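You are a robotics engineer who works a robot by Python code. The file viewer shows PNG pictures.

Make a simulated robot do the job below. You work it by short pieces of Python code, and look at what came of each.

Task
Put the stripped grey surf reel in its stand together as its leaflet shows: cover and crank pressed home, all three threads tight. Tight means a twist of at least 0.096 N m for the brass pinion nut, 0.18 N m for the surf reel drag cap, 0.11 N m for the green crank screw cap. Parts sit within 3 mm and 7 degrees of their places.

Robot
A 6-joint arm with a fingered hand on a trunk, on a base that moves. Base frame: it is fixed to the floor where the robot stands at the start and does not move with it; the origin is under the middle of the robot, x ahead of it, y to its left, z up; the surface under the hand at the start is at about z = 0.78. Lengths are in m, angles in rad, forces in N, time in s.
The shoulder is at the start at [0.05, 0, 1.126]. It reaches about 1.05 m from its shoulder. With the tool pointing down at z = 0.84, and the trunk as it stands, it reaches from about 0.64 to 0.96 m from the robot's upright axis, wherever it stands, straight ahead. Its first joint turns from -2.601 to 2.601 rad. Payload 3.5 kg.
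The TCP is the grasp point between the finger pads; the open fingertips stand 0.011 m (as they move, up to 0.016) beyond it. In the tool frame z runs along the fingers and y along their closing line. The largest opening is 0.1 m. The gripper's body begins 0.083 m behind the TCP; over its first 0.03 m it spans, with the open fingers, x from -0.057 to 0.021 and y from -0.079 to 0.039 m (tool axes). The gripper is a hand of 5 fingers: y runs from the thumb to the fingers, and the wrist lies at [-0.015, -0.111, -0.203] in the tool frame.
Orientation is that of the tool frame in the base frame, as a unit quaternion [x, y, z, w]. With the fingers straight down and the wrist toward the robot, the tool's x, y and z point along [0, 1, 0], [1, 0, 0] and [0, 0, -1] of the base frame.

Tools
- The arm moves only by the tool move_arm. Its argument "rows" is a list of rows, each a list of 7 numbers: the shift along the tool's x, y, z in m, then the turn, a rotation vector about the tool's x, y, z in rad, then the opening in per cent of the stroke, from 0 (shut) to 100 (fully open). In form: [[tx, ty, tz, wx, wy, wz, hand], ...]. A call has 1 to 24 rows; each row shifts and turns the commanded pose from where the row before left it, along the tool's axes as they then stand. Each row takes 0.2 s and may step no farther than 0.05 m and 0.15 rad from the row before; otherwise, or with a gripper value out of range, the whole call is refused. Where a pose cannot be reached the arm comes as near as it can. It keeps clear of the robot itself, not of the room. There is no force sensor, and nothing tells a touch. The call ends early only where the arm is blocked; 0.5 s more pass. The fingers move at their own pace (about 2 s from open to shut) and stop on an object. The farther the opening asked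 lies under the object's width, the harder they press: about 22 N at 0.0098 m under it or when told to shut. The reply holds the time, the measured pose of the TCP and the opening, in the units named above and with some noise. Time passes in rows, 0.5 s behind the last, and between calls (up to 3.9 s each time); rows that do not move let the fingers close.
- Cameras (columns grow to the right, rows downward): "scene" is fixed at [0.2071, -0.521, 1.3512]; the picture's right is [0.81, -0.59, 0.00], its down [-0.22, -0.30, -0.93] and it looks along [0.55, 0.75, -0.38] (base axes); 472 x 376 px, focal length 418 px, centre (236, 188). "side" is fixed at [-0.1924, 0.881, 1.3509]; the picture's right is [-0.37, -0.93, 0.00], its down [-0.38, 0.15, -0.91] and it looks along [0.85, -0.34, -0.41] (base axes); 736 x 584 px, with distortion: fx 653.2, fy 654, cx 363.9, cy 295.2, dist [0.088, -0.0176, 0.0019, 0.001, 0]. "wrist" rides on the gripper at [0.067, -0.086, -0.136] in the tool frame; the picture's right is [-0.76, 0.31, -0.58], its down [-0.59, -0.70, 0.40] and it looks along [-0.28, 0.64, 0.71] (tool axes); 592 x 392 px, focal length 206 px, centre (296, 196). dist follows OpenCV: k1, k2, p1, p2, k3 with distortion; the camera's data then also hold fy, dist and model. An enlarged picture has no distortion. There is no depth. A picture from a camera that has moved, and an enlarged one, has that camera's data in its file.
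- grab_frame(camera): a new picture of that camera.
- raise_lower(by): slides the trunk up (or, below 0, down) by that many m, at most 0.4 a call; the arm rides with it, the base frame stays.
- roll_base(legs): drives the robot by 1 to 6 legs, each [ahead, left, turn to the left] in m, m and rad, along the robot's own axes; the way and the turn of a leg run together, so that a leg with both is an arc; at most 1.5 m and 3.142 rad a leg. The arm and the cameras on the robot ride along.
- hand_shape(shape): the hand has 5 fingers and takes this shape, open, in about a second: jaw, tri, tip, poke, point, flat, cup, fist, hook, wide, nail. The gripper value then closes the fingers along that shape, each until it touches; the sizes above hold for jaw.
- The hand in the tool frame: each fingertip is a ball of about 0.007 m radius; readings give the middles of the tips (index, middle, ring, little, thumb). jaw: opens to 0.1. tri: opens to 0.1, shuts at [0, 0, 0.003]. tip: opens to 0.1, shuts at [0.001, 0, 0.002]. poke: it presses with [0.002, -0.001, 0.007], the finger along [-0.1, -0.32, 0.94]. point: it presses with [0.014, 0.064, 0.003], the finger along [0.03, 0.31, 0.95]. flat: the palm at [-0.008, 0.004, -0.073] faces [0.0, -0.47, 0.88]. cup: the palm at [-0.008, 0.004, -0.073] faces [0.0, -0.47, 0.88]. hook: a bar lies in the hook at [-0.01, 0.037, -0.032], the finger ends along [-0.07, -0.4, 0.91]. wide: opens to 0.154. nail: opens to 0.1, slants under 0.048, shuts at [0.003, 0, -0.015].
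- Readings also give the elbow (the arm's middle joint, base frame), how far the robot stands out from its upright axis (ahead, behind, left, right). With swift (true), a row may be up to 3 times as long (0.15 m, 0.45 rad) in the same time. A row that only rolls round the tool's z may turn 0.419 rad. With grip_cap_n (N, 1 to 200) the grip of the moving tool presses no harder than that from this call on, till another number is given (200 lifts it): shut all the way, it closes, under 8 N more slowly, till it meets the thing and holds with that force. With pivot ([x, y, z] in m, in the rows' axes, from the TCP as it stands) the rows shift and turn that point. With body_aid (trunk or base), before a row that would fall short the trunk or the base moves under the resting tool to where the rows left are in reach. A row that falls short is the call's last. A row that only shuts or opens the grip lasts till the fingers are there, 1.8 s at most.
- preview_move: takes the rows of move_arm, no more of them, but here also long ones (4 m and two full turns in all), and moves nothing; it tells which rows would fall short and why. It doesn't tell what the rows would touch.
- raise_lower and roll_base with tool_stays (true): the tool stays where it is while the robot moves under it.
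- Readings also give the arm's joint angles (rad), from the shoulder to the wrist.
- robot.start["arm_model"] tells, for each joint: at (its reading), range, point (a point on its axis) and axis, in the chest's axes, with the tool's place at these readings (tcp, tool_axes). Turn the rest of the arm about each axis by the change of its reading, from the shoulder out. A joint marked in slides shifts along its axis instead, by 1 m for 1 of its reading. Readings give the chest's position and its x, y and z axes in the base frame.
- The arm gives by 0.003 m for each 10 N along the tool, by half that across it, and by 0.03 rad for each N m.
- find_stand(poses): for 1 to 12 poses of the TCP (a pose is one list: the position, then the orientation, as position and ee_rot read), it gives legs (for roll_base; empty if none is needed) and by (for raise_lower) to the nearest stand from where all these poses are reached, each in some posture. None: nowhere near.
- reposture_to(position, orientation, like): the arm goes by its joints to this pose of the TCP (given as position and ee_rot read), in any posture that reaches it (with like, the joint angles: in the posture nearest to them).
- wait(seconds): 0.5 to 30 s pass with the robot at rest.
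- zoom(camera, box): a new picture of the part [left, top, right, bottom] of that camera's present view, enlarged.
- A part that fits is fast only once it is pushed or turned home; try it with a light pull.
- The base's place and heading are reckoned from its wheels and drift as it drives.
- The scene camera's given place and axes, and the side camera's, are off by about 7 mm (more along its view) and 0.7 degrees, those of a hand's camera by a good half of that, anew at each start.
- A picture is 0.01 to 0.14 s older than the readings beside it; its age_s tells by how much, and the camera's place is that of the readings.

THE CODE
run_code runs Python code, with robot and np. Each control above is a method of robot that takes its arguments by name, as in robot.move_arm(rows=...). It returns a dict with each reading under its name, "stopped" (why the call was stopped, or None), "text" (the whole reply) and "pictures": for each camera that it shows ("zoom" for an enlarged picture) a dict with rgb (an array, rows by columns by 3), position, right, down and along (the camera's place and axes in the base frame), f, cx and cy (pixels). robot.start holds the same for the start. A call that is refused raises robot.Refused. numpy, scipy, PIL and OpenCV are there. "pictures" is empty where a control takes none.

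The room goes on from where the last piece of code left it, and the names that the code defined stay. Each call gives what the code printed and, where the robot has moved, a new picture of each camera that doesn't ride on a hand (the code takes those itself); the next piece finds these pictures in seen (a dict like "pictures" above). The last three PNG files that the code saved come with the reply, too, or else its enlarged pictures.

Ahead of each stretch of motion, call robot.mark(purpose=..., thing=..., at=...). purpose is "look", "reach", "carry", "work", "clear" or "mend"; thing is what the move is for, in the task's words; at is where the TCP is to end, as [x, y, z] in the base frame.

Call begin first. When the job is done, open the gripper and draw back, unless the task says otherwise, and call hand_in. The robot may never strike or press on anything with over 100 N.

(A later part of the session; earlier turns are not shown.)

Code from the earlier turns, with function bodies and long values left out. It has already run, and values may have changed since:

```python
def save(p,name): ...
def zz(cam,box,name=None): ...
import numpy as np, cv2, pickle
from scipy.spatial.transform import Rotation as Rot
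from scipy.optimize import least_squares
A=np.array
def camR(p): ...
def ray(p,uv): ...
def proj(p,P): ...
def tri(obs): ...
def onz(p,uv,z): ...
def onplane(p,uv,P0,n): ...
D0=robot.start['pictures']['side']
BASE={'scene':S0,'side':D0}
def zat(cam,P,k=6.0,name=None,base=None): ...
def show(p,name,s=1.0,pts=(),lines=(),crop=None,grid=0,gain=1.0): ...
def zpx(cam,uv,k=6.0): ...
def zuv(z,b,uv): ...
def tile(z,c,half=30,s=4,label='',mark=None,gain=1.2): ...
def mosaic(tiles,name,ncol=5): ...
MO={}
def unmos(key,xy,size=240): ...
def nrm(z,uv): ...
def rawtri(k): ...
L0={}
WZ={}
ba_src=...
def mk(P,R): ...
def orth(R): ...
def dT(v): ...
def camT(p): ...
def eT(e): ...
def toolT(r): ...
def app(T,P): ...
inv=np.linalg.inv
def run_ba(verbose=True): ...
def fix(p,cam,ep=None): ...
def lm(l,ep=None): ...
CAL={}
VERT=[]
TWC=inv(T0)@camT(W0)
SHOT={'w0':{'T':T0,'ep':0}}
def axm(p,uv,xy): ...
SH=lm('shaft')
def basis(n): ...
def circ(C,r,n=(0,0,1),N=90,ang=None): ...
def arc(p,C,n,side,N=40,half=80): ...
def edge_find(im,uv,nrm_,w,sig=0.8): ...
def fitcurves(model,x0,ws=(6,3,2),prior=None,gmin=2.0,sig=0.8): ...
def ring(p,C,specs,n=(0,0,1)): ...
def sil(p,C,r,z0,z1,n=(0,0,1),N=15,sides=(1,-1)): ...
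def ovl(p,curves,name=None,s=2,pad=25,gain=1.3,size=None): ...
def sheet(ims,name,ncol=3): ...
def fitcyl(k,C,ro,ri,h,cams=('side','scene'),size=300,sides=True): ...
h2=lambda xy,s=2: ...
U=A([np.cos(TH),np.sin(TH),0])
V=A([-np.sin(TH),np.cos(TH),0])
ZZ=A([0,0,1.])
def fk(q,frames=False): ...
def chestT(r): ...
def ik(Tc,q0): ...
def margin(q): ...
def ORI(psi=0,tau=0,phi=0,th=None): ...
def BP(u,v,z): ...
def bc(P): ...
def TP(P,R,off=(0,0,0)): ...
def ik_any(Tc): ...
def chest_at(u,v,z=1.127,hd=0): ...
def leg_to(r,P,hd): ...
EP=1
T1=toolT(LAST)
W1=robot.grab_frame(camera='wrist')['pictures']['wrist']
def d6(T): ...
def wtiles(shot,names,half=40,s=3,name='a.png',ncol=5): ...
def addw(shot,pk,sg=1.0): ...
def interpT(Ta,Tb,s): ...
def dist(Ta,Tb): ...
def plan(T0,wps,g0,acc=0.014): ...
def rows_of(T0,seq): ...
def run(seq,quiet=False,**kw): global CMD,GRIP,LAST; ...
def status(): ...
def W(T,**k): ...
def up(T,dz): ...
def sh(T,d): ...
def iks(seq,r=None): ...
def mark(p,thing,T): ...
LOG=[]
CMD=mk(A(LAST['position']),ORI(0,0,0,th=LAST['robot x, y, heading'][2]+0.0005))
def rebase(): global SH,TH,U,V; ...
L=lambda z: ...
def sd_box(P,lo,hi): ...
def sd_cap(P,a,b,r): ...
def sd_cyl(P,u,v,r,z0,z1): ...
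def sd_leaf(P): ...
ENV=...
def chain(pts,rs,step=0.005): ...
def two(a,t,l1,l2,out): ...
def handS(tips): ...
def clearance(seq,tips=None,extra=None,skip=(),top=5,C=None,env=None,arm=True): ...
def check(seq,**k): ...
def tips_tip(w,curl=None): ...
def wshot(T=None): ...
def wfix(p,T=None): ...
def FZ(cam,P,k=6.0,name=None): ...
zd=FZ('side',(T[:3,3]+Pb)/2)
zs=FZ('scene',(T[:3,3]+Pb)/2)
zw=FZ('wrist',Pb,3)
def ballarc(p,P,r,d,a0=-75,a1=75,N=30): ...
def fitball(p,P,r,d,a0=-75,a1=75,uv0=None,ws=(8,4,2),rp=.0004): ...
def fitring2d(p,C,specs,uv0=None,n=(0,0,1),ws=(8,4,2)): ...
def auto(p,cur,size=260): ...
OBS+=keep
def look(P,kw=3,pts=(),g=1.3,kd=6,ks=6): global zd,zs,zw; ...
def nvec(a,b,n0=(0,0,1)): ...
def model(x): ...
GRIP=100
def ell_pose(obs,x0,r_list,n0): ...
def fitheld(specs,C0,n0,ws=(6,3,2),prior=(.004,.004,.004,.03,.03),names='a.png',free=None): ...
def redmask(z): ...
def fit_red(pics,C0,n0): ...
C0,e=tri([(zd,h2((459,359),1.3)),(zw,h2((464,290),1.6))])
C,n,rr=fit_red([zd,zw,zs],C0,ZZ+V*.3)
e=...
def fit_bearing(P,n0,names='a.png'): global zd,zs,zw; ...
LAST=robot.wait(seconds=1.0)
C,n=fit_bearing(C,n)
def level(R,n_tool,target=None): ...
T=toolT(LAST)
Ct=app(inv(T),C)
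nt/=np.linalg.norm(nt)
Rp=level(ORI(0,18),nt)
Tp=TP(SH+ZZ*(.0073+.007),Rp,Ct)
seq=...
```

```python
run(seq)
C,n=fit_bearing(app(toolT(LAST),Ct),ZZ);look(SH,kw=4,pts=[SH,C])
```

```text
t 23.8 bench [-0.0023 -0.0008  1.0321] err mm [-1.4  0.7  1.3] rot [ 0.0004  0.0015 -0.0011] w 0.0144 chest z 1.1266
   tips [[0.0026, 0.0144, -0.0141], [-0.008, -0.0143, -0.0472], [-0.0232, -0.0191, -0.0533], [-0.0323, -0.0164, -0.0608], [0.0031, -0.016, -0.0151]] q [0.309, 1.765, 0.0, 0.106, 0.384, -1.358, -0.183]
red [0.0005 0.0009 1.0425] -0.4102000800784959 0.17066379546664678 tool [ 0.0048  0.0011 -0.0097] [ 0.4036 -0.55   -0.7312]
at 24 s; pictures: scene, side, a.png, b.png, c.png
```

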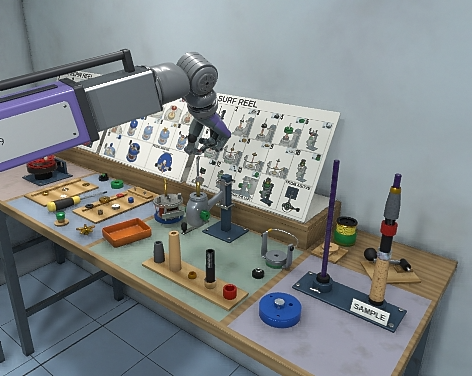

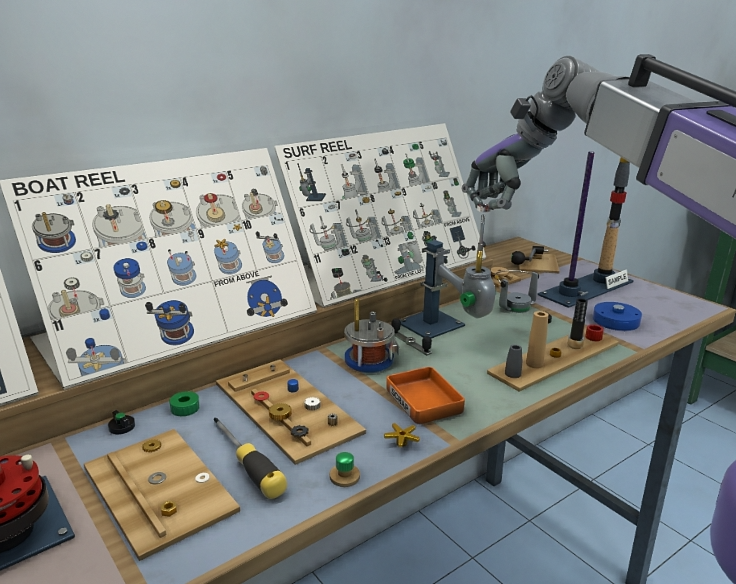

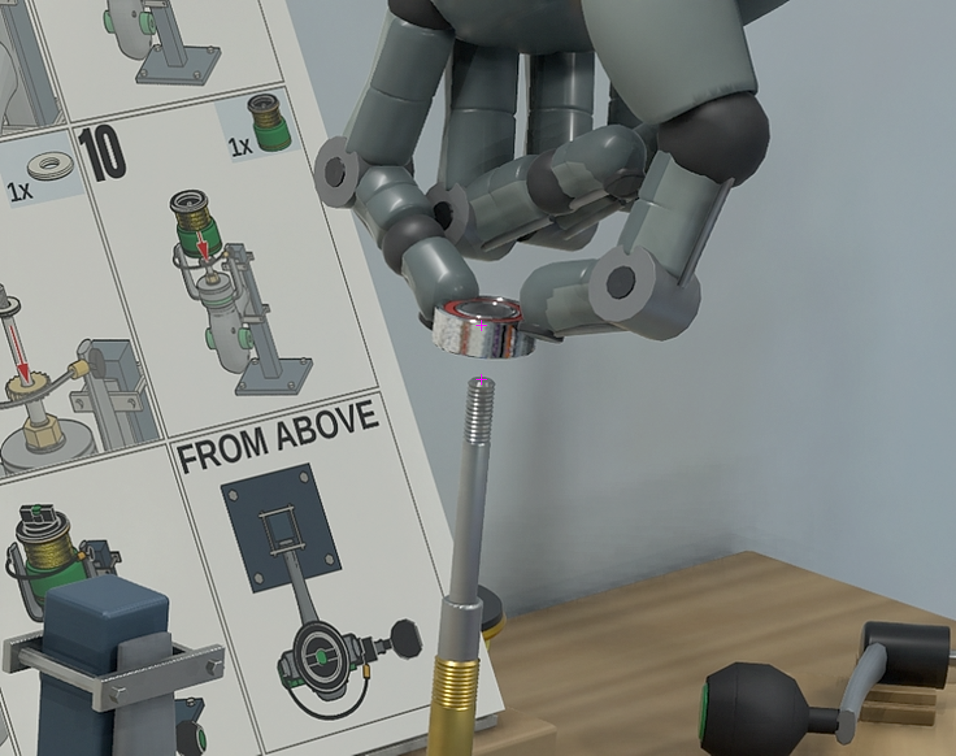

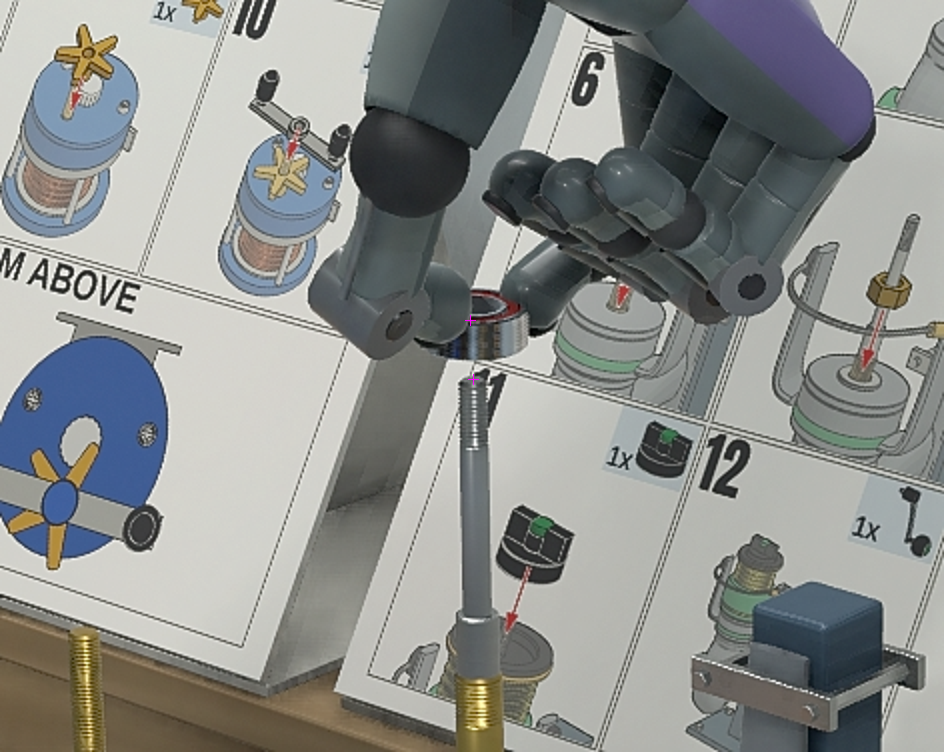

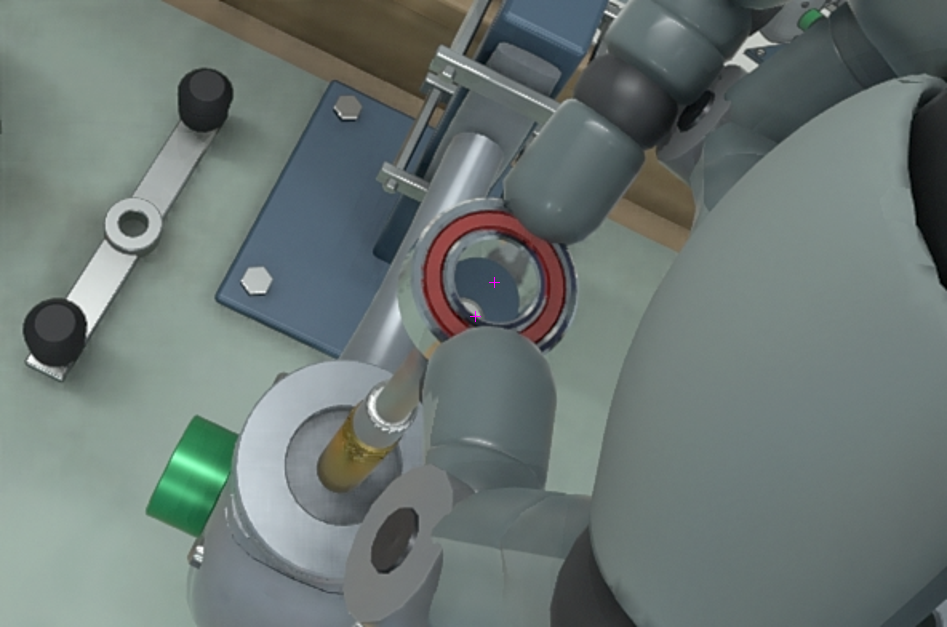

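```python
def fitshaft(pics,segs=((.003,.992,1.014),(.0044,.969,.979),(.0048,.937,.955))):
    def model(x):
        out=[]
        for z in pics:
            for i,(r,z0,z1) in enumerate(segs): out+=sil(z,[x[0],x[1],0],x[2+i],z0,z1)
        return out
    x,e=fitcurves(model,[SH[0],SH[1]]+[s[0] for s in segs],ws=(4,2),prior=[.003,.003]+[.0005]*len(segs));return x,e,model(x)
za,zb_=FZ('side',SH-ZZ*.04),FZ('scene',SH-ZZ*.04)
x,e,cur=fitshaft([za,zb_]);print('shaft',bc([x[0],x[1],0]),x[2:],e);AX=A([x[0],x[1],0])
sheet([auto(z,[c for c in cur if c[0] is z],600) for z in (za,zb_)],'b.png')
C0,e=tri([(zd,h2((483,310),1.3)),(zs,h2((477,305))),(zw,h2((494,280),1.6))]);print(bc(C0),e)
C,n,e=fitheld([(zw,[(.0103,0,[(-150,-40),(90,140)]),(.0088,0,[(-150,-40),(90,140)])]),(zd,[(.0103,-.0078,[(-80,70)])],[(.0103,-.001,-.007,(1,-1))]),(zs,[(.0103,-.0078,[(-50,80)])],[(.0103,-.001,-.007,(1,))])],C0,ZZ,ws=(4,2))
print(bc(C),'n',n@U,n@V,e,'bottom',bc(C-n*.0078))
```

```text
shaft [-0.0003  0.0001  0.    ] [0.0029 0.0045 0.0049] 0.15647235029480056
[0.0006 0.0006 1.0455] [0.00034189004480372, 0.0010827973877525078, 0.0012657616192511302]
[0.0003 0.0008 1.0457] n 0.025971128794415634 -0.08096935921001046 0.3195068143577001 bottom [0.0001 0.0015 1.0379]
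at 24 s; pictures: b.png, a.png
```

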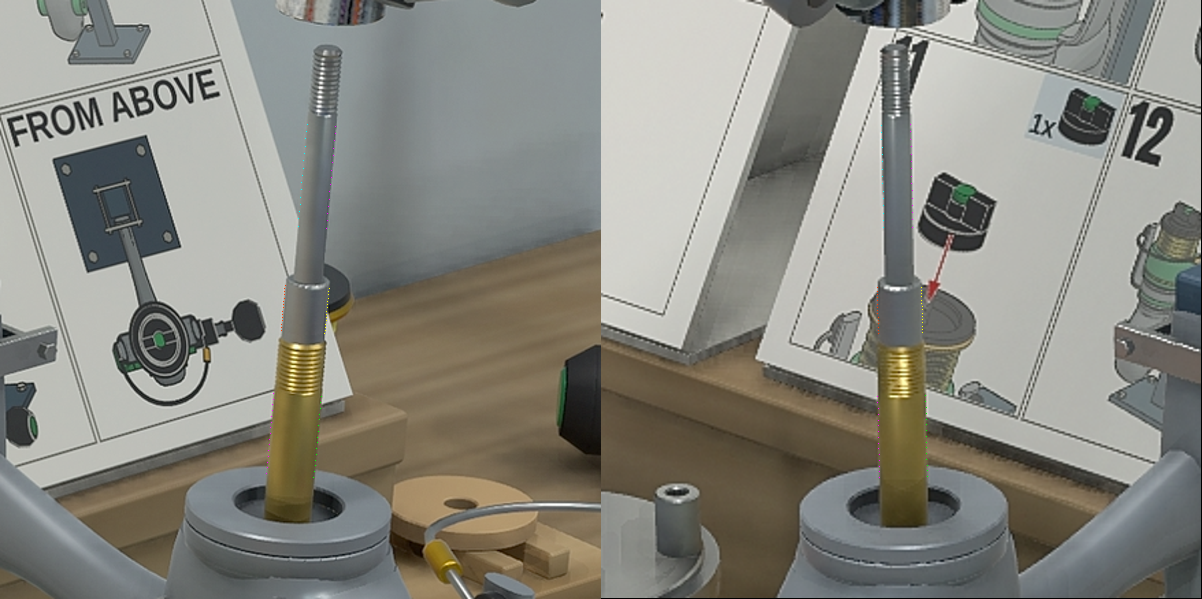

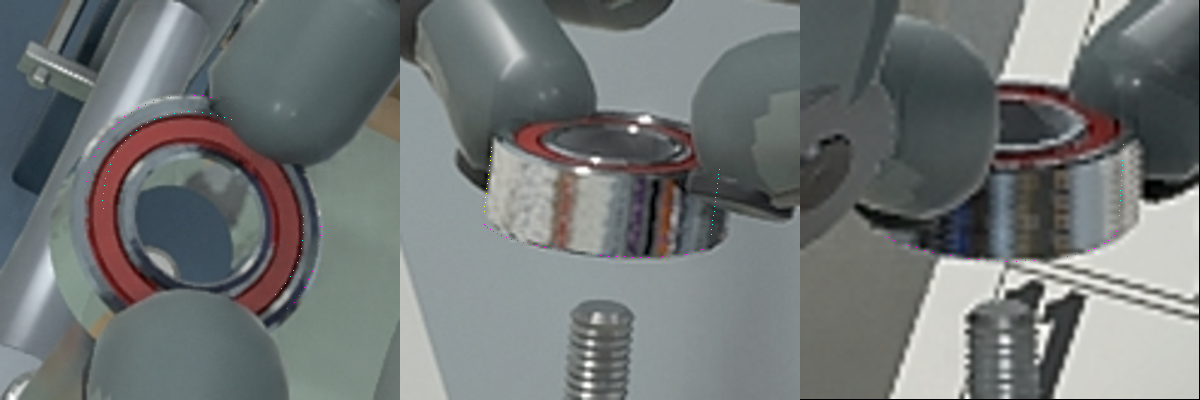

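```python
Cb,e=tri([(zd,h2((484.5,343),1.3)),(zs,h2((472.5,342)))]);print(bc(Cb),e)
C,n,e=fitheld([(zd,[(.0105,-.0078,[(-85,85)]),(.0088,0,[(-170,20)]),(.0105,0,[(140,215)])],[(.0105,-.001,-.007,(-1,))]),(zs,[(.0105,-.0078,[(-85,85)]),(.0088,0,[(10,170)])],[(.0105,-.001,-.007,(1,))])],Cb+ZZ*.0078,ZZ,ws=(2,1.5))
print(bc(C),'n',n@U,n@V,e,'bottom',bc(C-n*.0078))
```

```text
[ 0.     -0.      1.0385] [0.00016833293398879322, 0.0001683329339890392]
[ 0.0004 -0.0003  1.0459] n 0.009099142758050745 -0.00924755137072885 0.2632207856936677 bottom [ 0.0003 -0.0002  1.0381]
at 24 s; pictures: a.png
```

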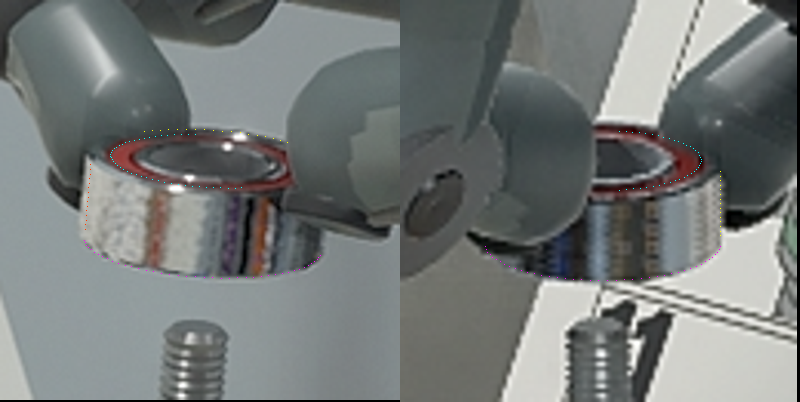

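```python
d=AX-(C-n*.004);d[2]=0.9845-(C[2]-.0078)
Tn=sh(CMD,d);seq=plan(CMD,[W(up(Tn,-d[2]-.004),v=.005,b=.003),W(Tn,v=.014)],GRIP,acc=.006);print(len(seq))
Tprev=toolT(LAST);run(seq);T=toolT(LAST);C=app(T@inv(Tprev),C);print('pred',bc(C))
zd=FZ('side',C);zs=FZ('scene',C)
def fitb(C):
    C,n,e=fitheld([(zd,[(.0105,-.0078,[(-85,85)]),(.0088,0,[(-150,20)])],[(.0105,-.001,-.007,(-1,))]),(zs,[(.0105,-.0078,[(-85,85)]),(.0088,0,[(10,150)])],[(.0105,-.001,-.007,(1,))])],C,ZZ,ws=(3,2,1.5))
    print(bc(C),'n',n@U,n@V,e,'mid off mm',((C-n*.004-AX)@U*1000).round(2),((C-n*.004-AX)@V*1000).round(2));return C,n
C,n=fitb(C)
```

```text
6
t 25.3 bench [-0.0032 -0.003   0.9781] err mm [-1.  -1.8  0.9] rot [ 0.0004  0.0015 -0.0011] w 0.0144 chest z 1.1266
   tips [[0.0026, 0.0144, -0.0141], [-0.008, -0.0143, -0.0472], [-0.0232, -0.0191, -0.0533], [-0.0323, -0.0164, -0.0608], [0.0031, -0.016, -0.0151]] q [0.311, 1.672, 0.0, 0.099, 0.394, -1.272, -0.222]
pred [-0.0005 -0.0024  0.9919]
[-0.0006 -0.001   0.9921] n 0.0376949673510044 -0.003254144020336622 0.2977786607264282 mid off mm -0.49 -1.02
at 25 s; pictures: scene, side, a.png
```

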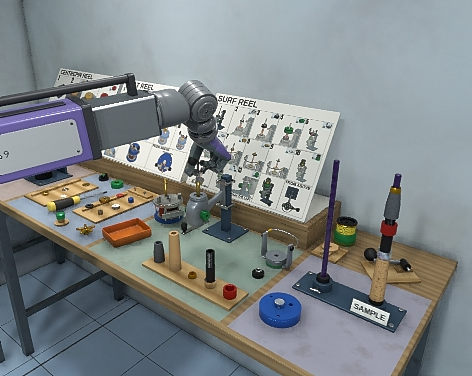

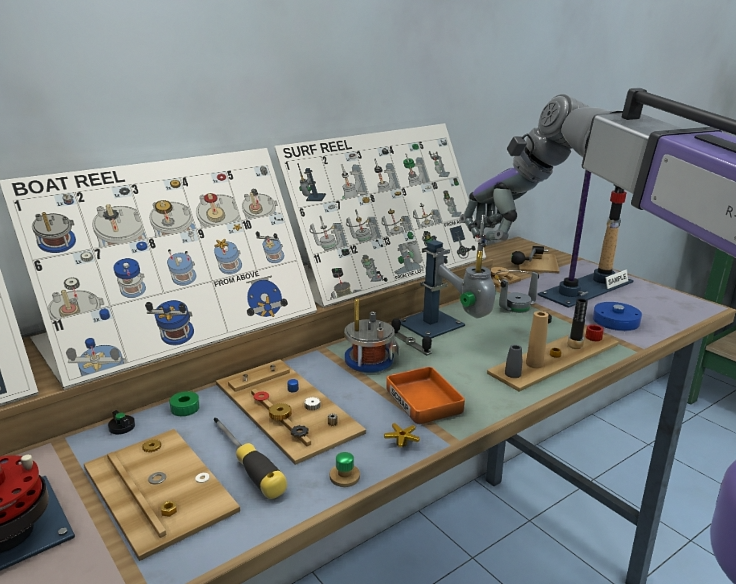

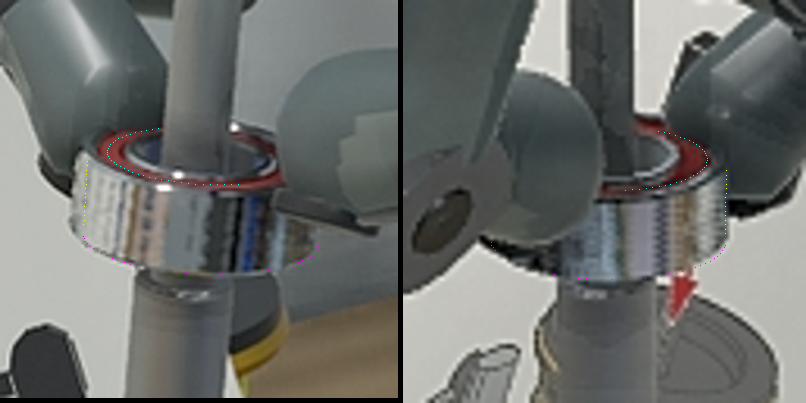

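```python
def fitb(C,r0=.011,h0=.0078,free=True):
    def model(x):
        n=nvec(x[3],x[4]);C=x[:3]
        return ring(zd,C,[(x[5],-x[6],[(-88,-30),(30,88)]),(x[7],0,[(-150,20)])],n)+sil(zd,C,x[5],-.001,-.007,n,sides=(-1,))+ring(zs,C,[(x[5],-x[6],[(-88,-30),(30,88)]),(x[7],0,[(10,140)])],n)+sil(zs,C,x[5],-.001,-.007,n,sides=(1,))
    x,e=fitcurves(model,[*C,0,0,r0,h0,.009],ws=(3,2,1.5),prior=[.003]*3+[.01,.01]+[.001 if free else 1e-5]*3);cur=model(x)
    sheet([auto(z,[c for c in cur if c[0] is z],600) for z in (zd,zs)],'a.png');C=x[:3];n=nvec(x[3],x[4])
    print(bc(C),'n',n@U,n@V,x[5:],e,'mid off mm',((C-n*.004-AX)@U*1000).round(2),((C-n*.004-AX)@V*1000).round(2));return C,n,x
C,n,x=fitb(A([AX[0],AX[1],C[2]]))
```

```text
[-0.0005 -0.0002  0.9918] n 0.016508141110200287 -0.025989099057658456 [0.0109 0.0072 0.0091] 0.1985467064341844 mid off mm -0.26 -0.16
at 25 s; pictures: a.png
```

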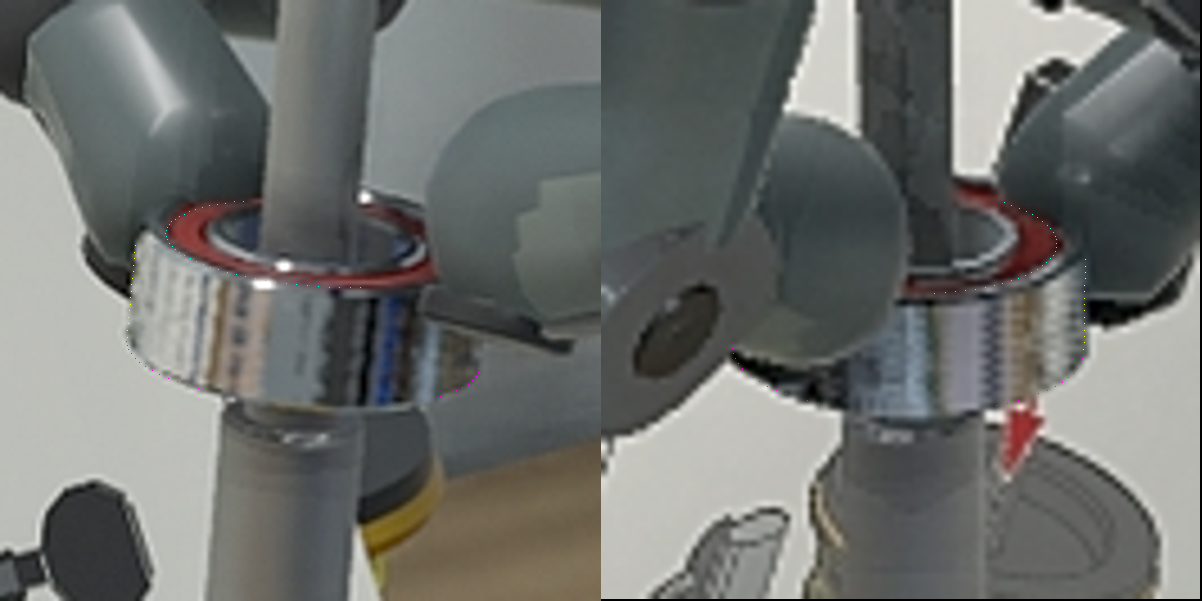

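```python
d=AX-(C-n*.004);d[2]=0.9352-C[2]
Tn=sh(CMD,d);seq=plan(CMD,[W(up(Tn,-d[2]-.002),v=.004,b=.002),W(up(Tn,.025),v=.006,b=.005),W(Tn,v=.009)],GRIP,acc=.005);check(seq)
run(seq);C=C+d;look(C+ZZ*.02,kw=4)
```

```text
9 rows; margin 0.49 dq max [0.   0.02 0.   0.   0.   0.01 0.01] end q [ 0.31  1.57  0.    0.1   0.4  -1.18 -0.26]
  clear [('index', 'body', -5.9, 8), ('thumb', 'body', -0.2, 8), ('thumb', 'shaft', 2.8, 2), ('index', 'shaft', 3.3, 1), ('palm', 'shaft', 4.5, 6)]
t 27.5 bench [-0.0021 -0.0013  0.9242] err mm [-0.6 -0.1  3.6] rot [ 0.0008 -0.004  -0.0034] w 0.0148 chest z 1.1267
   tips [[0.0044, 0.0138, -0.0151], [-0.008, -0.0143, -0.0472], [-0.0232, -0.0191, -0.0533], [-0.0323, -0.0164, -0.0608], [0.0035, -0.0163, -0.0157]] q [0.309, 1.578, 0.0, 0.096, 0.407, -1.183, -0.26]
at 28 s; pictures: scene, side, a.png, b.png, c.png
```

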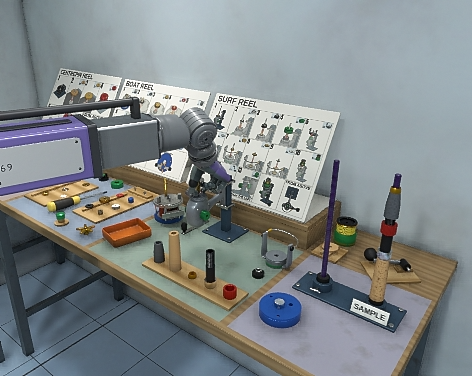

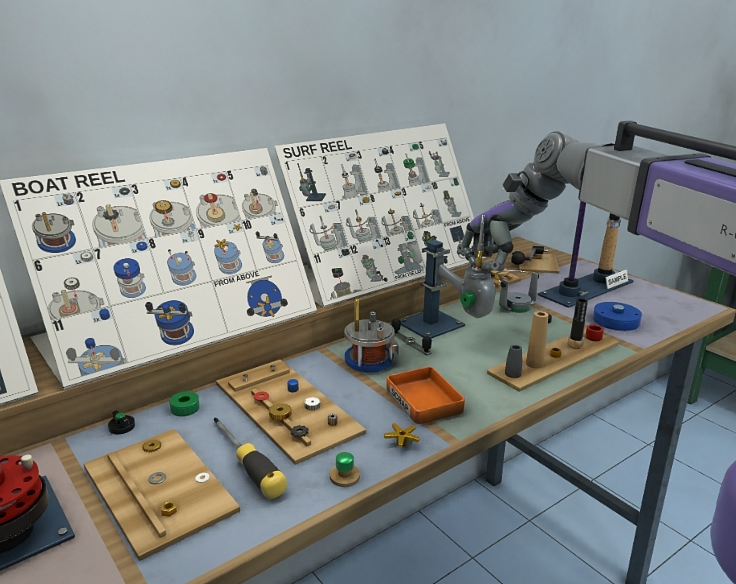

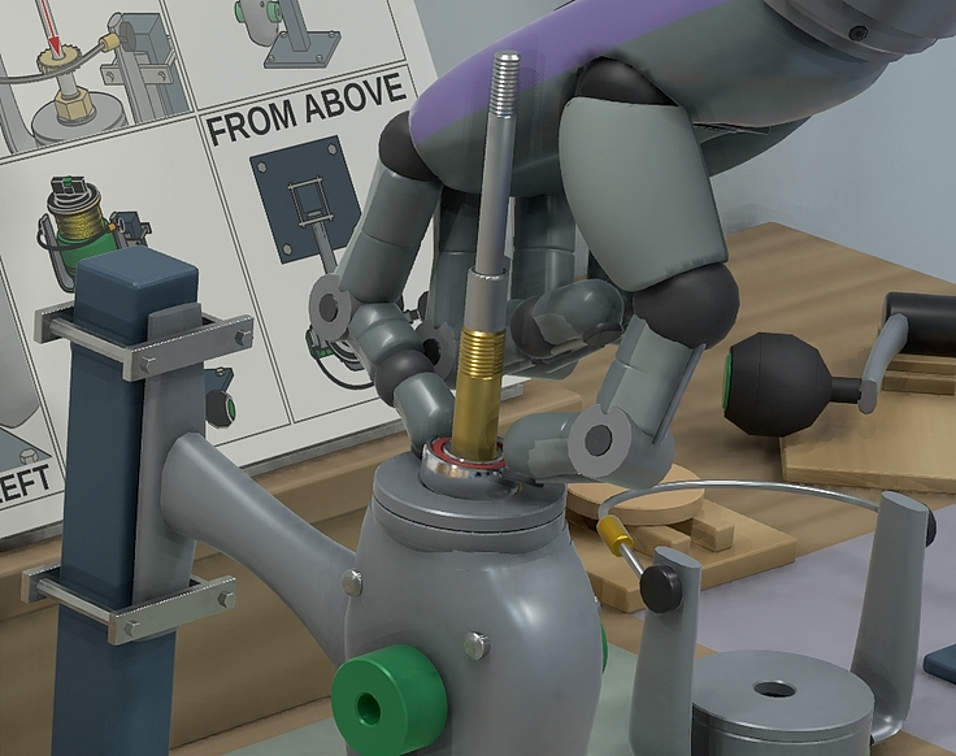

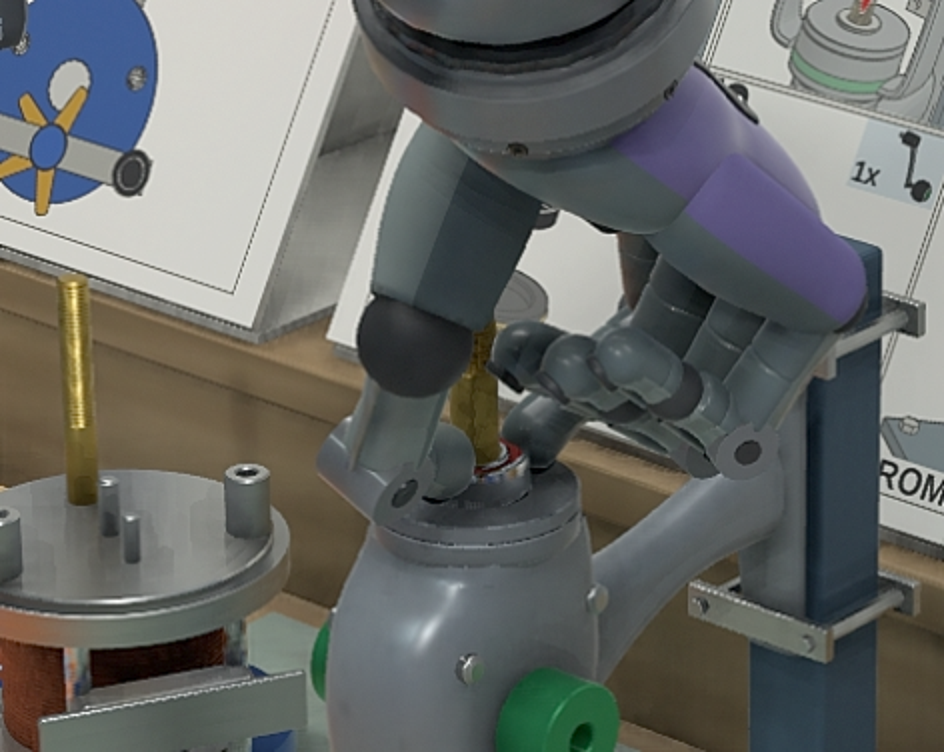

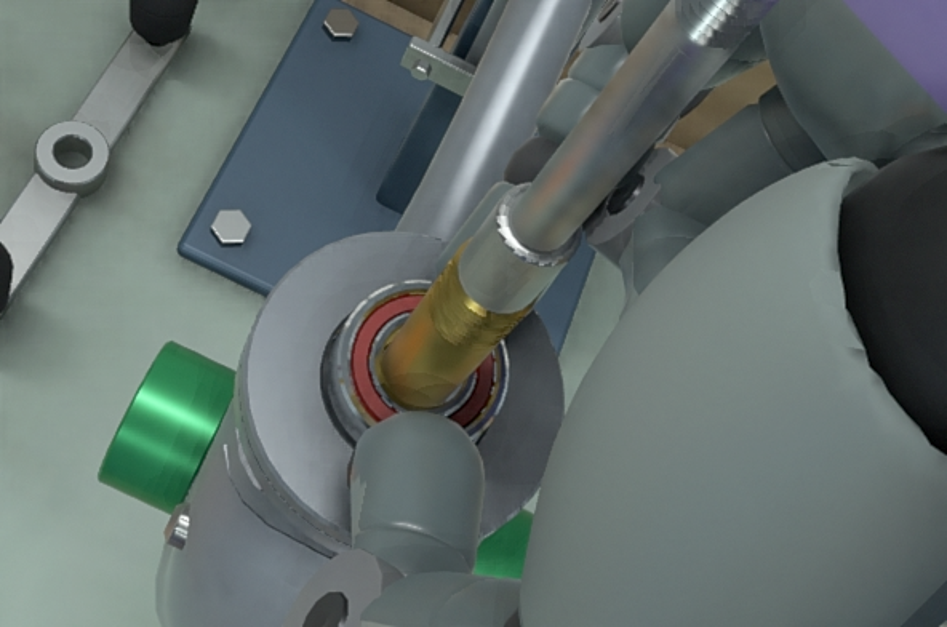

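```python
mark('clear','bearing',up(CMD,.004))
run([(up(CMD,.003),0),(up(CMD,.003),40)])
look(BP(0,0,.935),kw=4)
```

```text
t 30.1 bench [-0.0021 -0.001   0.9245] err mm [-0.7  0.2  0.9] rot [ 0.0017  0.0003 -0.003 ] w 0.04 chest z 1.1266
   tips [[0.0022, 0.0275, -0.0146], [-0.0091, -0.0117, -0.0328], [-0.0239, -0.0172, -0.0414], [-0.0334, -0.0157, -0.0484], [0.0019, -0.0287, -0.014]] q [0.309, 1.578, 0.0, 0.096, 0.405, -1.187, -0.258]
at 30 s; pictures: scene, side, a.png, b.png, c.png
```

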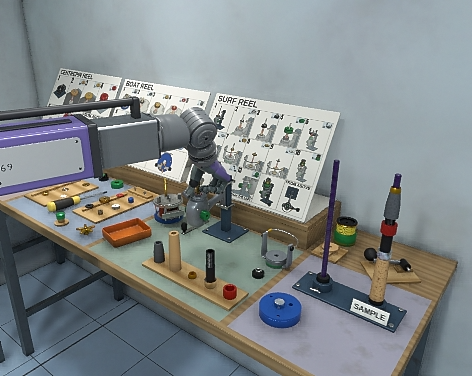

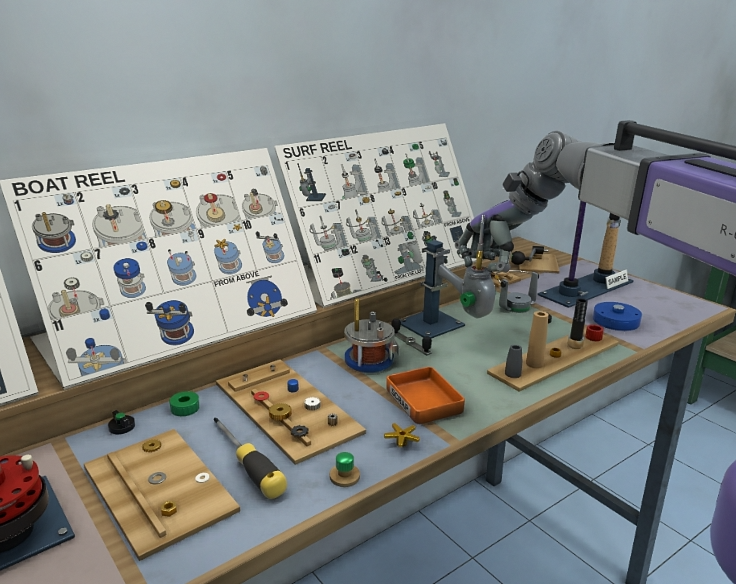

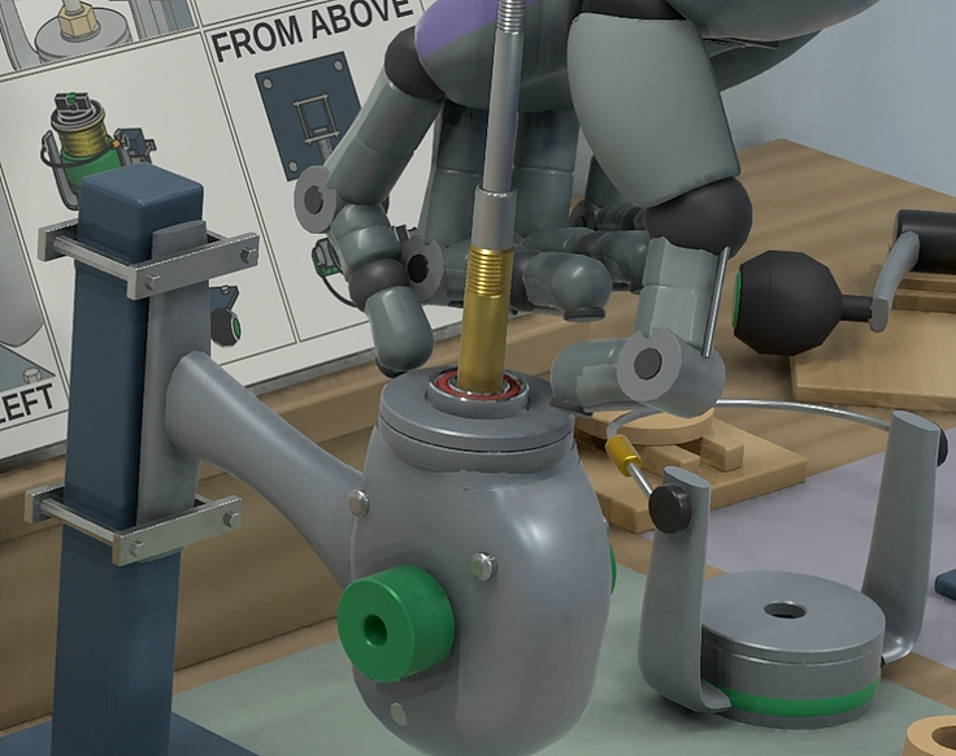

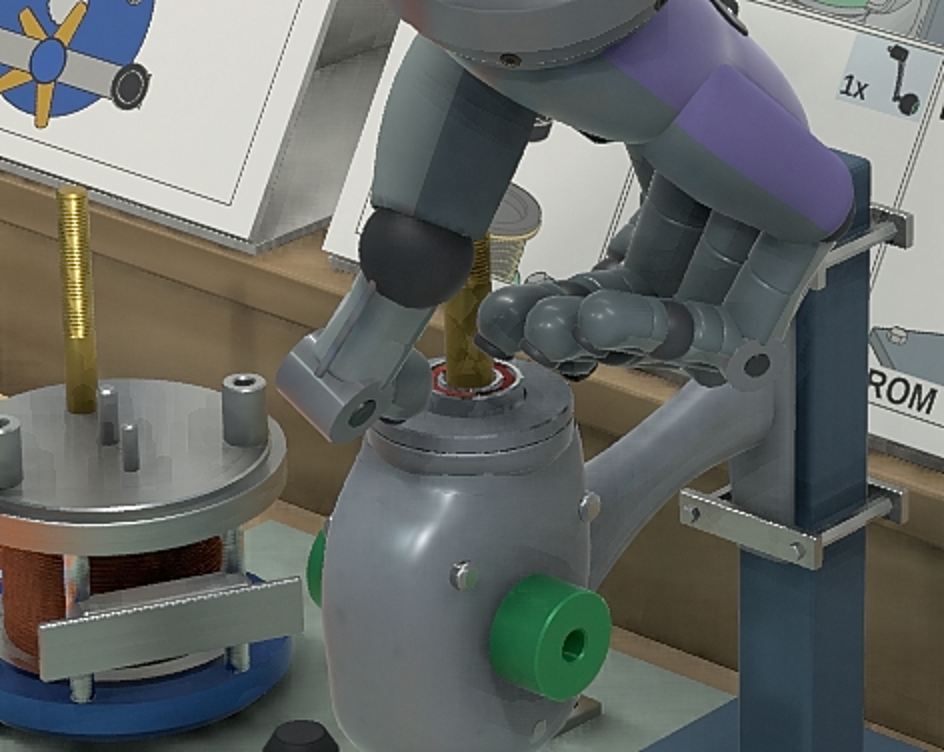

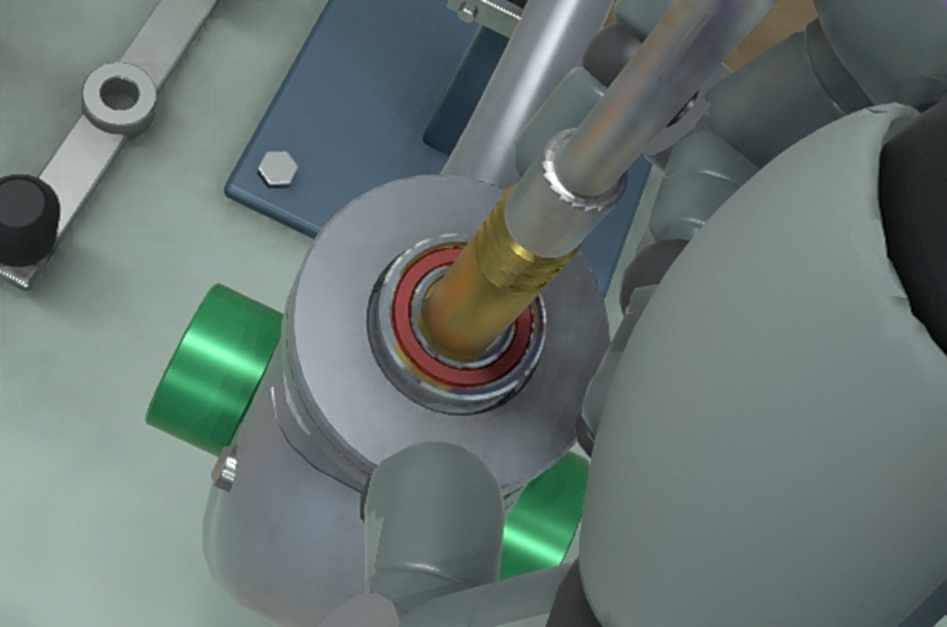

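```python
def zfit(pics,specs,z0,names=None,ws=(4,2)):
    """heights and radii of circles centred on the shaft"""
    def model(x):
        return sum([ring(p,[AX[0],AX[1],x[0]],[(x[1],0,s)]) for p,s in zip(pics,specs)],[])
    x,e=fitcurves(model,z0,ws=ws,prior=[.003,.001]);return x,e,model(x)
x,e,cur=zfit([zd,zs],[[(-110,110)],[(0,110)]],[.9335,.009]);print('bearing top',x,e)
x2,e,cur2=zfit([za,zb_],[[(-110,110)],[(-110,110)]],[.9295,.0117]);print('body top',x2,e)
print('pocket floor (far edge)',axm(za,(0,0),AX) if 0 else '')
ims=[auto(zd,[cur[0]],400)]
fl=[(za,circ([AX[0],AX[1],x2[0]-.003],x2[1],ang=arc(za,AX,(0,0,1),'far')))]
ims.append(auto(za,[cur2[0]]+fl,400))
d1=fix(D0,'side');z=zz('side',[362,150,412,200]);ims.append(show(z,None,.7));sheet(ims,'a.png')
for i,(T_,g,r_) in enumerate(LOG): print(i,np.round(d6(toolT(r_)@inv(T_))[3:],4),np.round((A(r_['position'])-T_[:3,3])*1000,1))
```

```text
bearing top [0.9342 0.0095] 0.4404706284526422
body top [0.9305 0.0114] 0.28818970615680006
pocket floor (far edge) 
0 [-0.0034 -0.002  -0.0059] [-1.4  0.6  1.2]
1 [-0.0034 -0.002  -0.0059] [ 0.1 -0.1  2.3]
2 [-0.0034 -0.002  -0.0059] [ 0.2 -0.2  1.4]
3 [-0.0034 -0.002  -0.0059] [-0.  -0.   1.1]
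4 [-0.0036  0.004  -0.0062] [0.9 0.4 1.3]
5 [-0.0036  0.004  -0.0062] [0.4 0.2 1.7]
6 [-0.0036  0.004  -0.0062] [-1.  -0.5  0.2]
7 [ 0.0004  0.0015 -0.0011] [-1.4  0.7  1.3]
8 [ 0.0004  0.0015 -0.0011] [-1.  -1.8  0.9]
9 [ 0.0008 -0.004  -0.0034] [-0.6 -0.1  3.6]
10 [ 0.0017  0.0003 -0.003 ] [-0.7  0.2  0.9]
at 30 s; pictures: a.png
```

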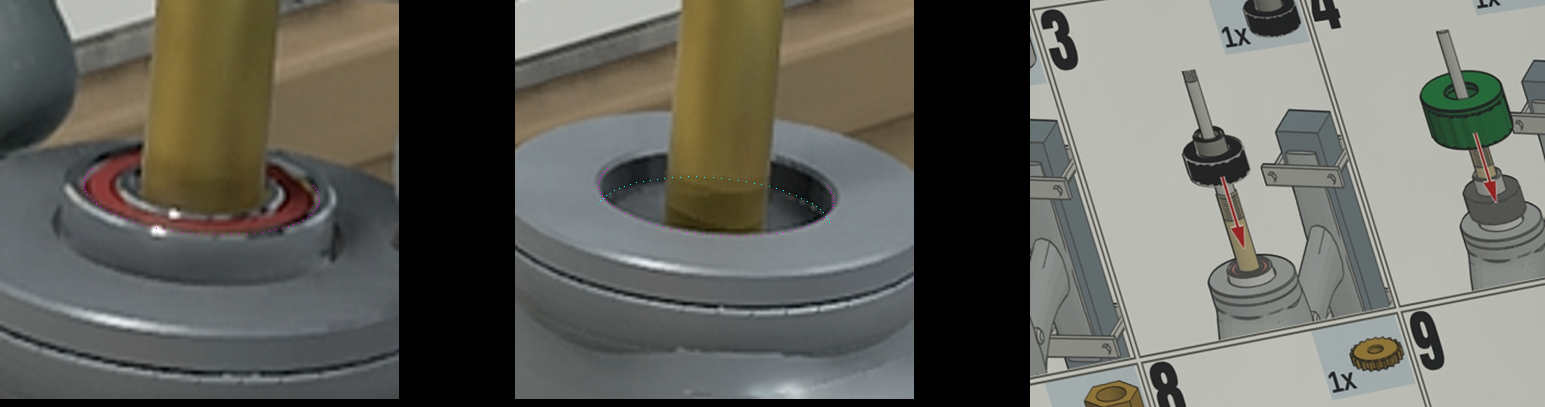

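```python
s=ba_src
s=s.replace("def eT(e): return mk([e[0],e[1],0],Rot.from_euler('z',e[2]).as_matrix())",
"PIV=A([.7,.3,.9])\ndef eT(e):\n    e=np.r_[e,0,0,0][:6];R=Rot.from_rotvec([e[4],e[5],e[2]]).as_matrix();return mk(PIV+A([e[0],e[1],e[3]])-R@PIV,R)")
s=s.replace("[(('ep',e),3) for e in eps]","[(('ep',e),6) for e in eps]+[(('tip',)+t,3) for t in tipsk]")
s=s.replace("    ix={};n=0\n","    ix={};n=0;tk=lambda o:(o[1],tuple(np.round(o[2],5)));tipsk=sorted({tk(o) for o in OBS if not isinstance(o[2],str)})\n")
s=s.replace("else app(TT[s],l)","else app(TT[s],l+x[ix[('tip',s,tuple(np.round(l,5)))]])")
s=s.replace("r.append(x[ix['ep',e]]/A([.03,.03,.04]))","r.append(x[ix['ep',e]]/A([.03,.03,.04,.0015,.002,.002]))\n        for t in tipsk: r.append(x[ix[('tip',)+t]]/.0006)")
s=s.replace("r.append(x[ix['sh',s]]/SHSIG)","r.append(x[ix['sh',s]]/SHOT[s].get('sig',SHSIG))")
s=s.replace("if k[0] not in('lm','sh')","if k[0] not in('lm','sh','tip')")
ba_src=s;exec(ba_src)
CAL['ep',1]=np.r_[CAL['ep',1][:3],0,0,0]
SHSIG=A([.0003]*3+[.002]*3)
SHOT['w0']['sig']=A([.0007]*3+[.002]*3)
SHOT['w1']['T']=mk(T1[:3,3],ORI(0,0,0,th=0.2815));SHOT['w2']['T']=LOG[0][0].copy()
def wfix(p,T=None):
    T=(CMD if T is None else T)@TWC@dT(CAL['wrist']);q=dict(p);q['position']=T[:3,3];q['right']=T[:3,0];q['down']=T[:3,1];q['along']=T[:3,2];return q
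def wtiles(shot,names,half=40,s=3,name='a.png',ncol=5):
    W=wfix(W1);ts=[]
    for k in names:
        P=lm(k);uv=proj(W,P)
        if not(5<uv[0]<587 and 5<uv[1]<387) or (P-W['position'])@W['along']<0: print(k,'out');continue
        z=FZ('wrist',P,6);c=proj(z,P);I,o=tile(z,c,half,s,k,mark=c);ts.append(I);MO[shot,k]=o;WZ[shot,k]=z
    mosaic(ts,name,ncol)
def newlm(k,P): Pw=app(eT(CAL['ep',EP]),P);L0[k]=Pw;CAL['lm',k]=Pw.copy()
def addtip(shot,i,items,ws=(5,3,2)):
    ft=A(LAST['fingertips']);P=app(CMD,ft[i]);ims=[]
    for cam,z,d,a,uv in items:
        c,rr,cur=fitball(z,P,.0068,d,*a,uv0=uv,ws=ws,rp=.0001);ims.append(auto(z,cur));OBS.append((cam,shot,ft[i],nrm(z,c),1.0/z['f']));print(cam,'tip px off',c-proj(z,P))
    return ims
SHOT['w3']={'T':CMD.copy(),'ep':1}
newlm('btop',A([AX[0],AX[1],.9345]));VERT.append(('btop','shaft'));ims=[]
for cam,z,sp in(('side',zd,[(.0091,0,[(-120,120)])]),('scene',zs,[(.0091,0,[(-20,130)])]),('wrist',zw,[(.0091,0,[(-130,130)]),(.0065,0,[(-100,100)])])):
    c,rr,cur=fitring2d(z,lm('btop'),sp,uv0=h2((464,315),1.6) if cam=='wrist' else None,ws=(3,2));ims.append(auto(z,cur));OBS.append((cam,'w3' if cam=='wrist' else None,'btop',nrm(z,c),1.0/z['f']))
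ims+=addtip('w3',0,[('side',zd,U*-1-ZZ,(-50,70),h2((401,340),1.3))])
sheet(ims,'b.png',4)
wtiles('w3',['shaft','sbolt','boltBL','boatpin','leafTL'])
```

```text
side tip px off [ 2.8273 -2.8451]
leafTL out
at 30 s; pictures: b.png, a.png
```

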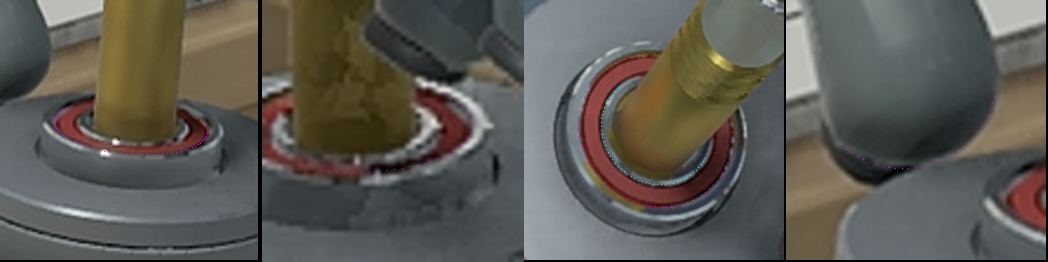

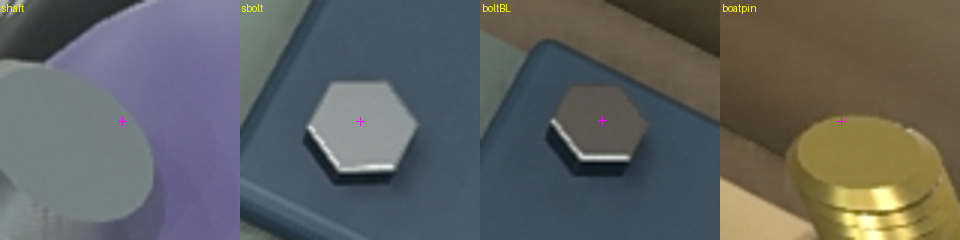

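```python
OBS[:]=[o for o in OBS if not(o[0]=='scene' and isinstance(o[2],str) and o[2]=='btop')];VERT[:]=[]
addw('w3',{'shaft':(62,144)},3);addw('w3',{'sbolt':(362,125),'boltBL':(598,120),'boatpin':(863,152)})
so=run_ba();rebase()
for s_ in SHOT: print(s_,CAL['sh',s_])
for k in ['shaft','btop','gear','washer','white','nut','cover','dragcap','rotor','clutch','sbolt']: print(k,lm(k),bc(lm(k)))
def refix(z,cam):
    q=dict(z);q.update({k:fix(BASE[cam],cam)[k] for k in('position','right','down','along')});return q
SHP=[za,zb_]
def reaxis():
    global AX
    x,e,cur=fitshaft([refix(SHP[0],'side'),refix(SHP[1],'scene')]);AX=A([x[0],x[1],0]);print('axis',bc(AX),e)
reaxis()
```

```text
rms 0.374706898601407
scene [-0.007  -0.0007  0.0107 -0.0085  0.013  -0.014 ] sd [0.0018 0.0016 0.0012 0.0017 0.0021 0.0016]
side [-0.0003  0.0019 -0.0093  0.0006 -0.0013 -0.0107] sd [0.003  0.0019 0.0016 0.0017 0.0022 0.0015]
wrist [ 0.0044  0.0024 -0.0045  0.0024 -0.0005  0.004 ] sd [0.0005 0.0005 0.0004 0.0019 0.0016 0.0015]
('ep', 1) [-0.0023  0.0021 -0.0013  0.0015 -0.0004  0.    ] sd [0.0012 0.001  0.0022 0.0008 0.0011 0.0015]
w0 [-0.0001  0.0001  0.0003 -0.0004  0.     -0.0006]
w1 [ 0.0001 -0.0001  0.0003  0.0006 -0.0016  0.0006]
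w2 [ 0.0001  0.      0.     -0.0001  0.0003  0.0009]
w3 [-0.0001  0.0001 -0.0006 -0.0005  0.0018 -0.0008]
shaft [0.7077 0.3053 1.0293] [0.     0.     1.0293]
btop [0.7078 0.3056 0.9332] [0.0002 0.0003 0.9332]
gear [0.5993 0.8732 0.7924] [0.0511 0.5759 0.7924]
washer [0.5299 0.8728 0.7896] [-0.0158  0.5945  0.7896]
white [0.5088 0.8191 0.7896] [-0.0507  0.5486  0.7896]
nut [0.4648 0.8651 0.7958] [-0.0805  0.6049  0.7958]
cover [0.6901 0.8182 0.7975] [0.1234 0.4982 0.7975]
dragcap [0.6755 0.9086 0.8006] [0.1341 0.5891 0.8006]
rotor [0.8223 0.1329 0.8029] [ 0.0631 -0.1972  0.8029]
clutch [0.753  0.1176 0.796 ] [-0.0077 -0.1929  0.796 ]
sbolt [0.7693 0.3644 0.7891] [0.0754 0.04   0.7891]
axis [-0.0001 -0.      0.    ] 0.19113892158583062
at 30 s; pictures: none, as the robot has not moved
```

```python
ZMAT=.7803;ZTRAY=.788;ZBODY=.9293
ENV['table']=lambda P:sd_box(P,[-.2,-.55,.74],[.365,1.6,ZMAT]);ENV['tray']=lambda P:sd_box(P,[-.105,.53,.78],[.075,.655,ZTRAY])
ENV['body']=lambda P:np.minimum(sd_cap(P,[0,0,.870],[0,0,.903],.026),sd_cyl(P,0,0,.0215,.9,ZBODY))
ENV['shaft']=lambda P:np.minimum(sd_cyl(P,0,0,.003,.9,1.0295),sd_cyl(P,0,0,.0049,.9,.98))
ENV['rotor']=lambda P:np.minimum(np.minimum(sd_cyl(P,.063,-.197,.0255,.78,.803),sd_cap(P,[.068,-.158,.79],[.068,-.158,.845],.009)),np.minimum(sd_cap(P,[.058,-.236,.79],[.058,-.236,.845],.009),sd_box(P,[.07,-.245,.84],[.112,-.15,.853])))
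Pc=lm('clutch')
for psi in(0,-15,-30):
    Tg=TP([Pc[0],Pc[1],ZMAT+.0075-.0019],ORI(psi,18),(0.0022,0,-0.0126))
    seq=plan(CMD,[W(sh(CMD,-V*.05+ZZ*.015),v=.02,b=.03),W(sh(up(Tg,.10),V*.02-U*.01),b=.07,g=42),W(up(Tg,.016),v=.025)],GRIP);print(psi);check(seq[1:],top=7);check([(Tg,0)],skip=('table',))
```

```text
0
9 rows; margin 0.54 dq max [0.06 0.05 0.   0.01 0.07 0.04 0.11] end q [ 0.62  1.34  0.    0.17  0.69 -1.03 -0.79]
  clear [('index', 'rotor', 5.9, 8), ('middle', 'rotor', 12.4, 8), ('thumb', 'table', 15.3, 8), ('index', 'table', 16.3, 8), ('index', 'body', 18.1, 0), ('ring', 'rotor', 20.9, 8), ('thumb', 'body', 23.0, 0)]
1 rows; margin 0.65 dq max  end q [ 0.62  1.31  0.    0.17  0.7  -1.01 -0.8 ]
  clear [('index', 'rotor', -5.3, 0), ('middle', 'rotor', 8.7, 0), ('ring', 'rotor', 20.0, 0), ('palm', 'rotor', 21.0, 0), ('little', 'rotor', 27.9, 0)]
-15
9 rows; margin 0.52 dq max [0.06 0.05 0.   0.01 0.03 0.09 0.04] end q [ 0.59  1.33  0.    0.14  0.6  -0.85 -0.52]
  clear [('index', 'rotor', 7.6, 8), ('thumb', 'table', 15.3, 8), ('index', 'table', 16.3, 8), ('index', 'body', 18.1, 0), ('middle', 'rotor', 18.6, 8), ('thumb', 'body', 23.0, 0), ('middle', 'table', 25.7, 8)]
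1 rows; margin 0.64 dq max  end q [ 0.59  1.3   0.    0.14  0.62 -0.83 -0.54]
  clear [('index', 'rotor', -2.4, 0), ('middle', 'rotor', 15.8, 0), ('palm', 'blue', 29.1, 0), ('palm', 'rotor', 30.3, 0), ('cam', 'seat', 30.3, 0)]
-30
9 rows; margin 0.43 dq max [0.05 0.05 0.   0.01 0.02 0.11 0.06] end q [ 0.55  1.32  0.    0.11  0.42 -0.7  -0.15]
  clear [('index', 'rotor', 6.9, 8), ('thumb', 'table', 15.3, 8), ('index', 'table', 16.3, 8), ('index', 'body', 20.2, 0), ('thumb', 'body', 24.9, 0), ('middle', 'table', 25.7, 8), ('thumb', 'seat', 26.1, 6)]
1 rows; margin 0.59 dq max  end q [ 0.55  1.29  0.    0.12  0.43 -0.67 -0.17]
  clear [('index', 'rotor', 6.0, 0), ('wrist', 'seat', 18.5, 0), ('middle', 'rotor', 24.2, 0), ('palm', 'blue', 26.2, 0), ('thumb', 'seat', 33.6, 0)]
at 30 s; pictures: none, as the robot has not moved
```

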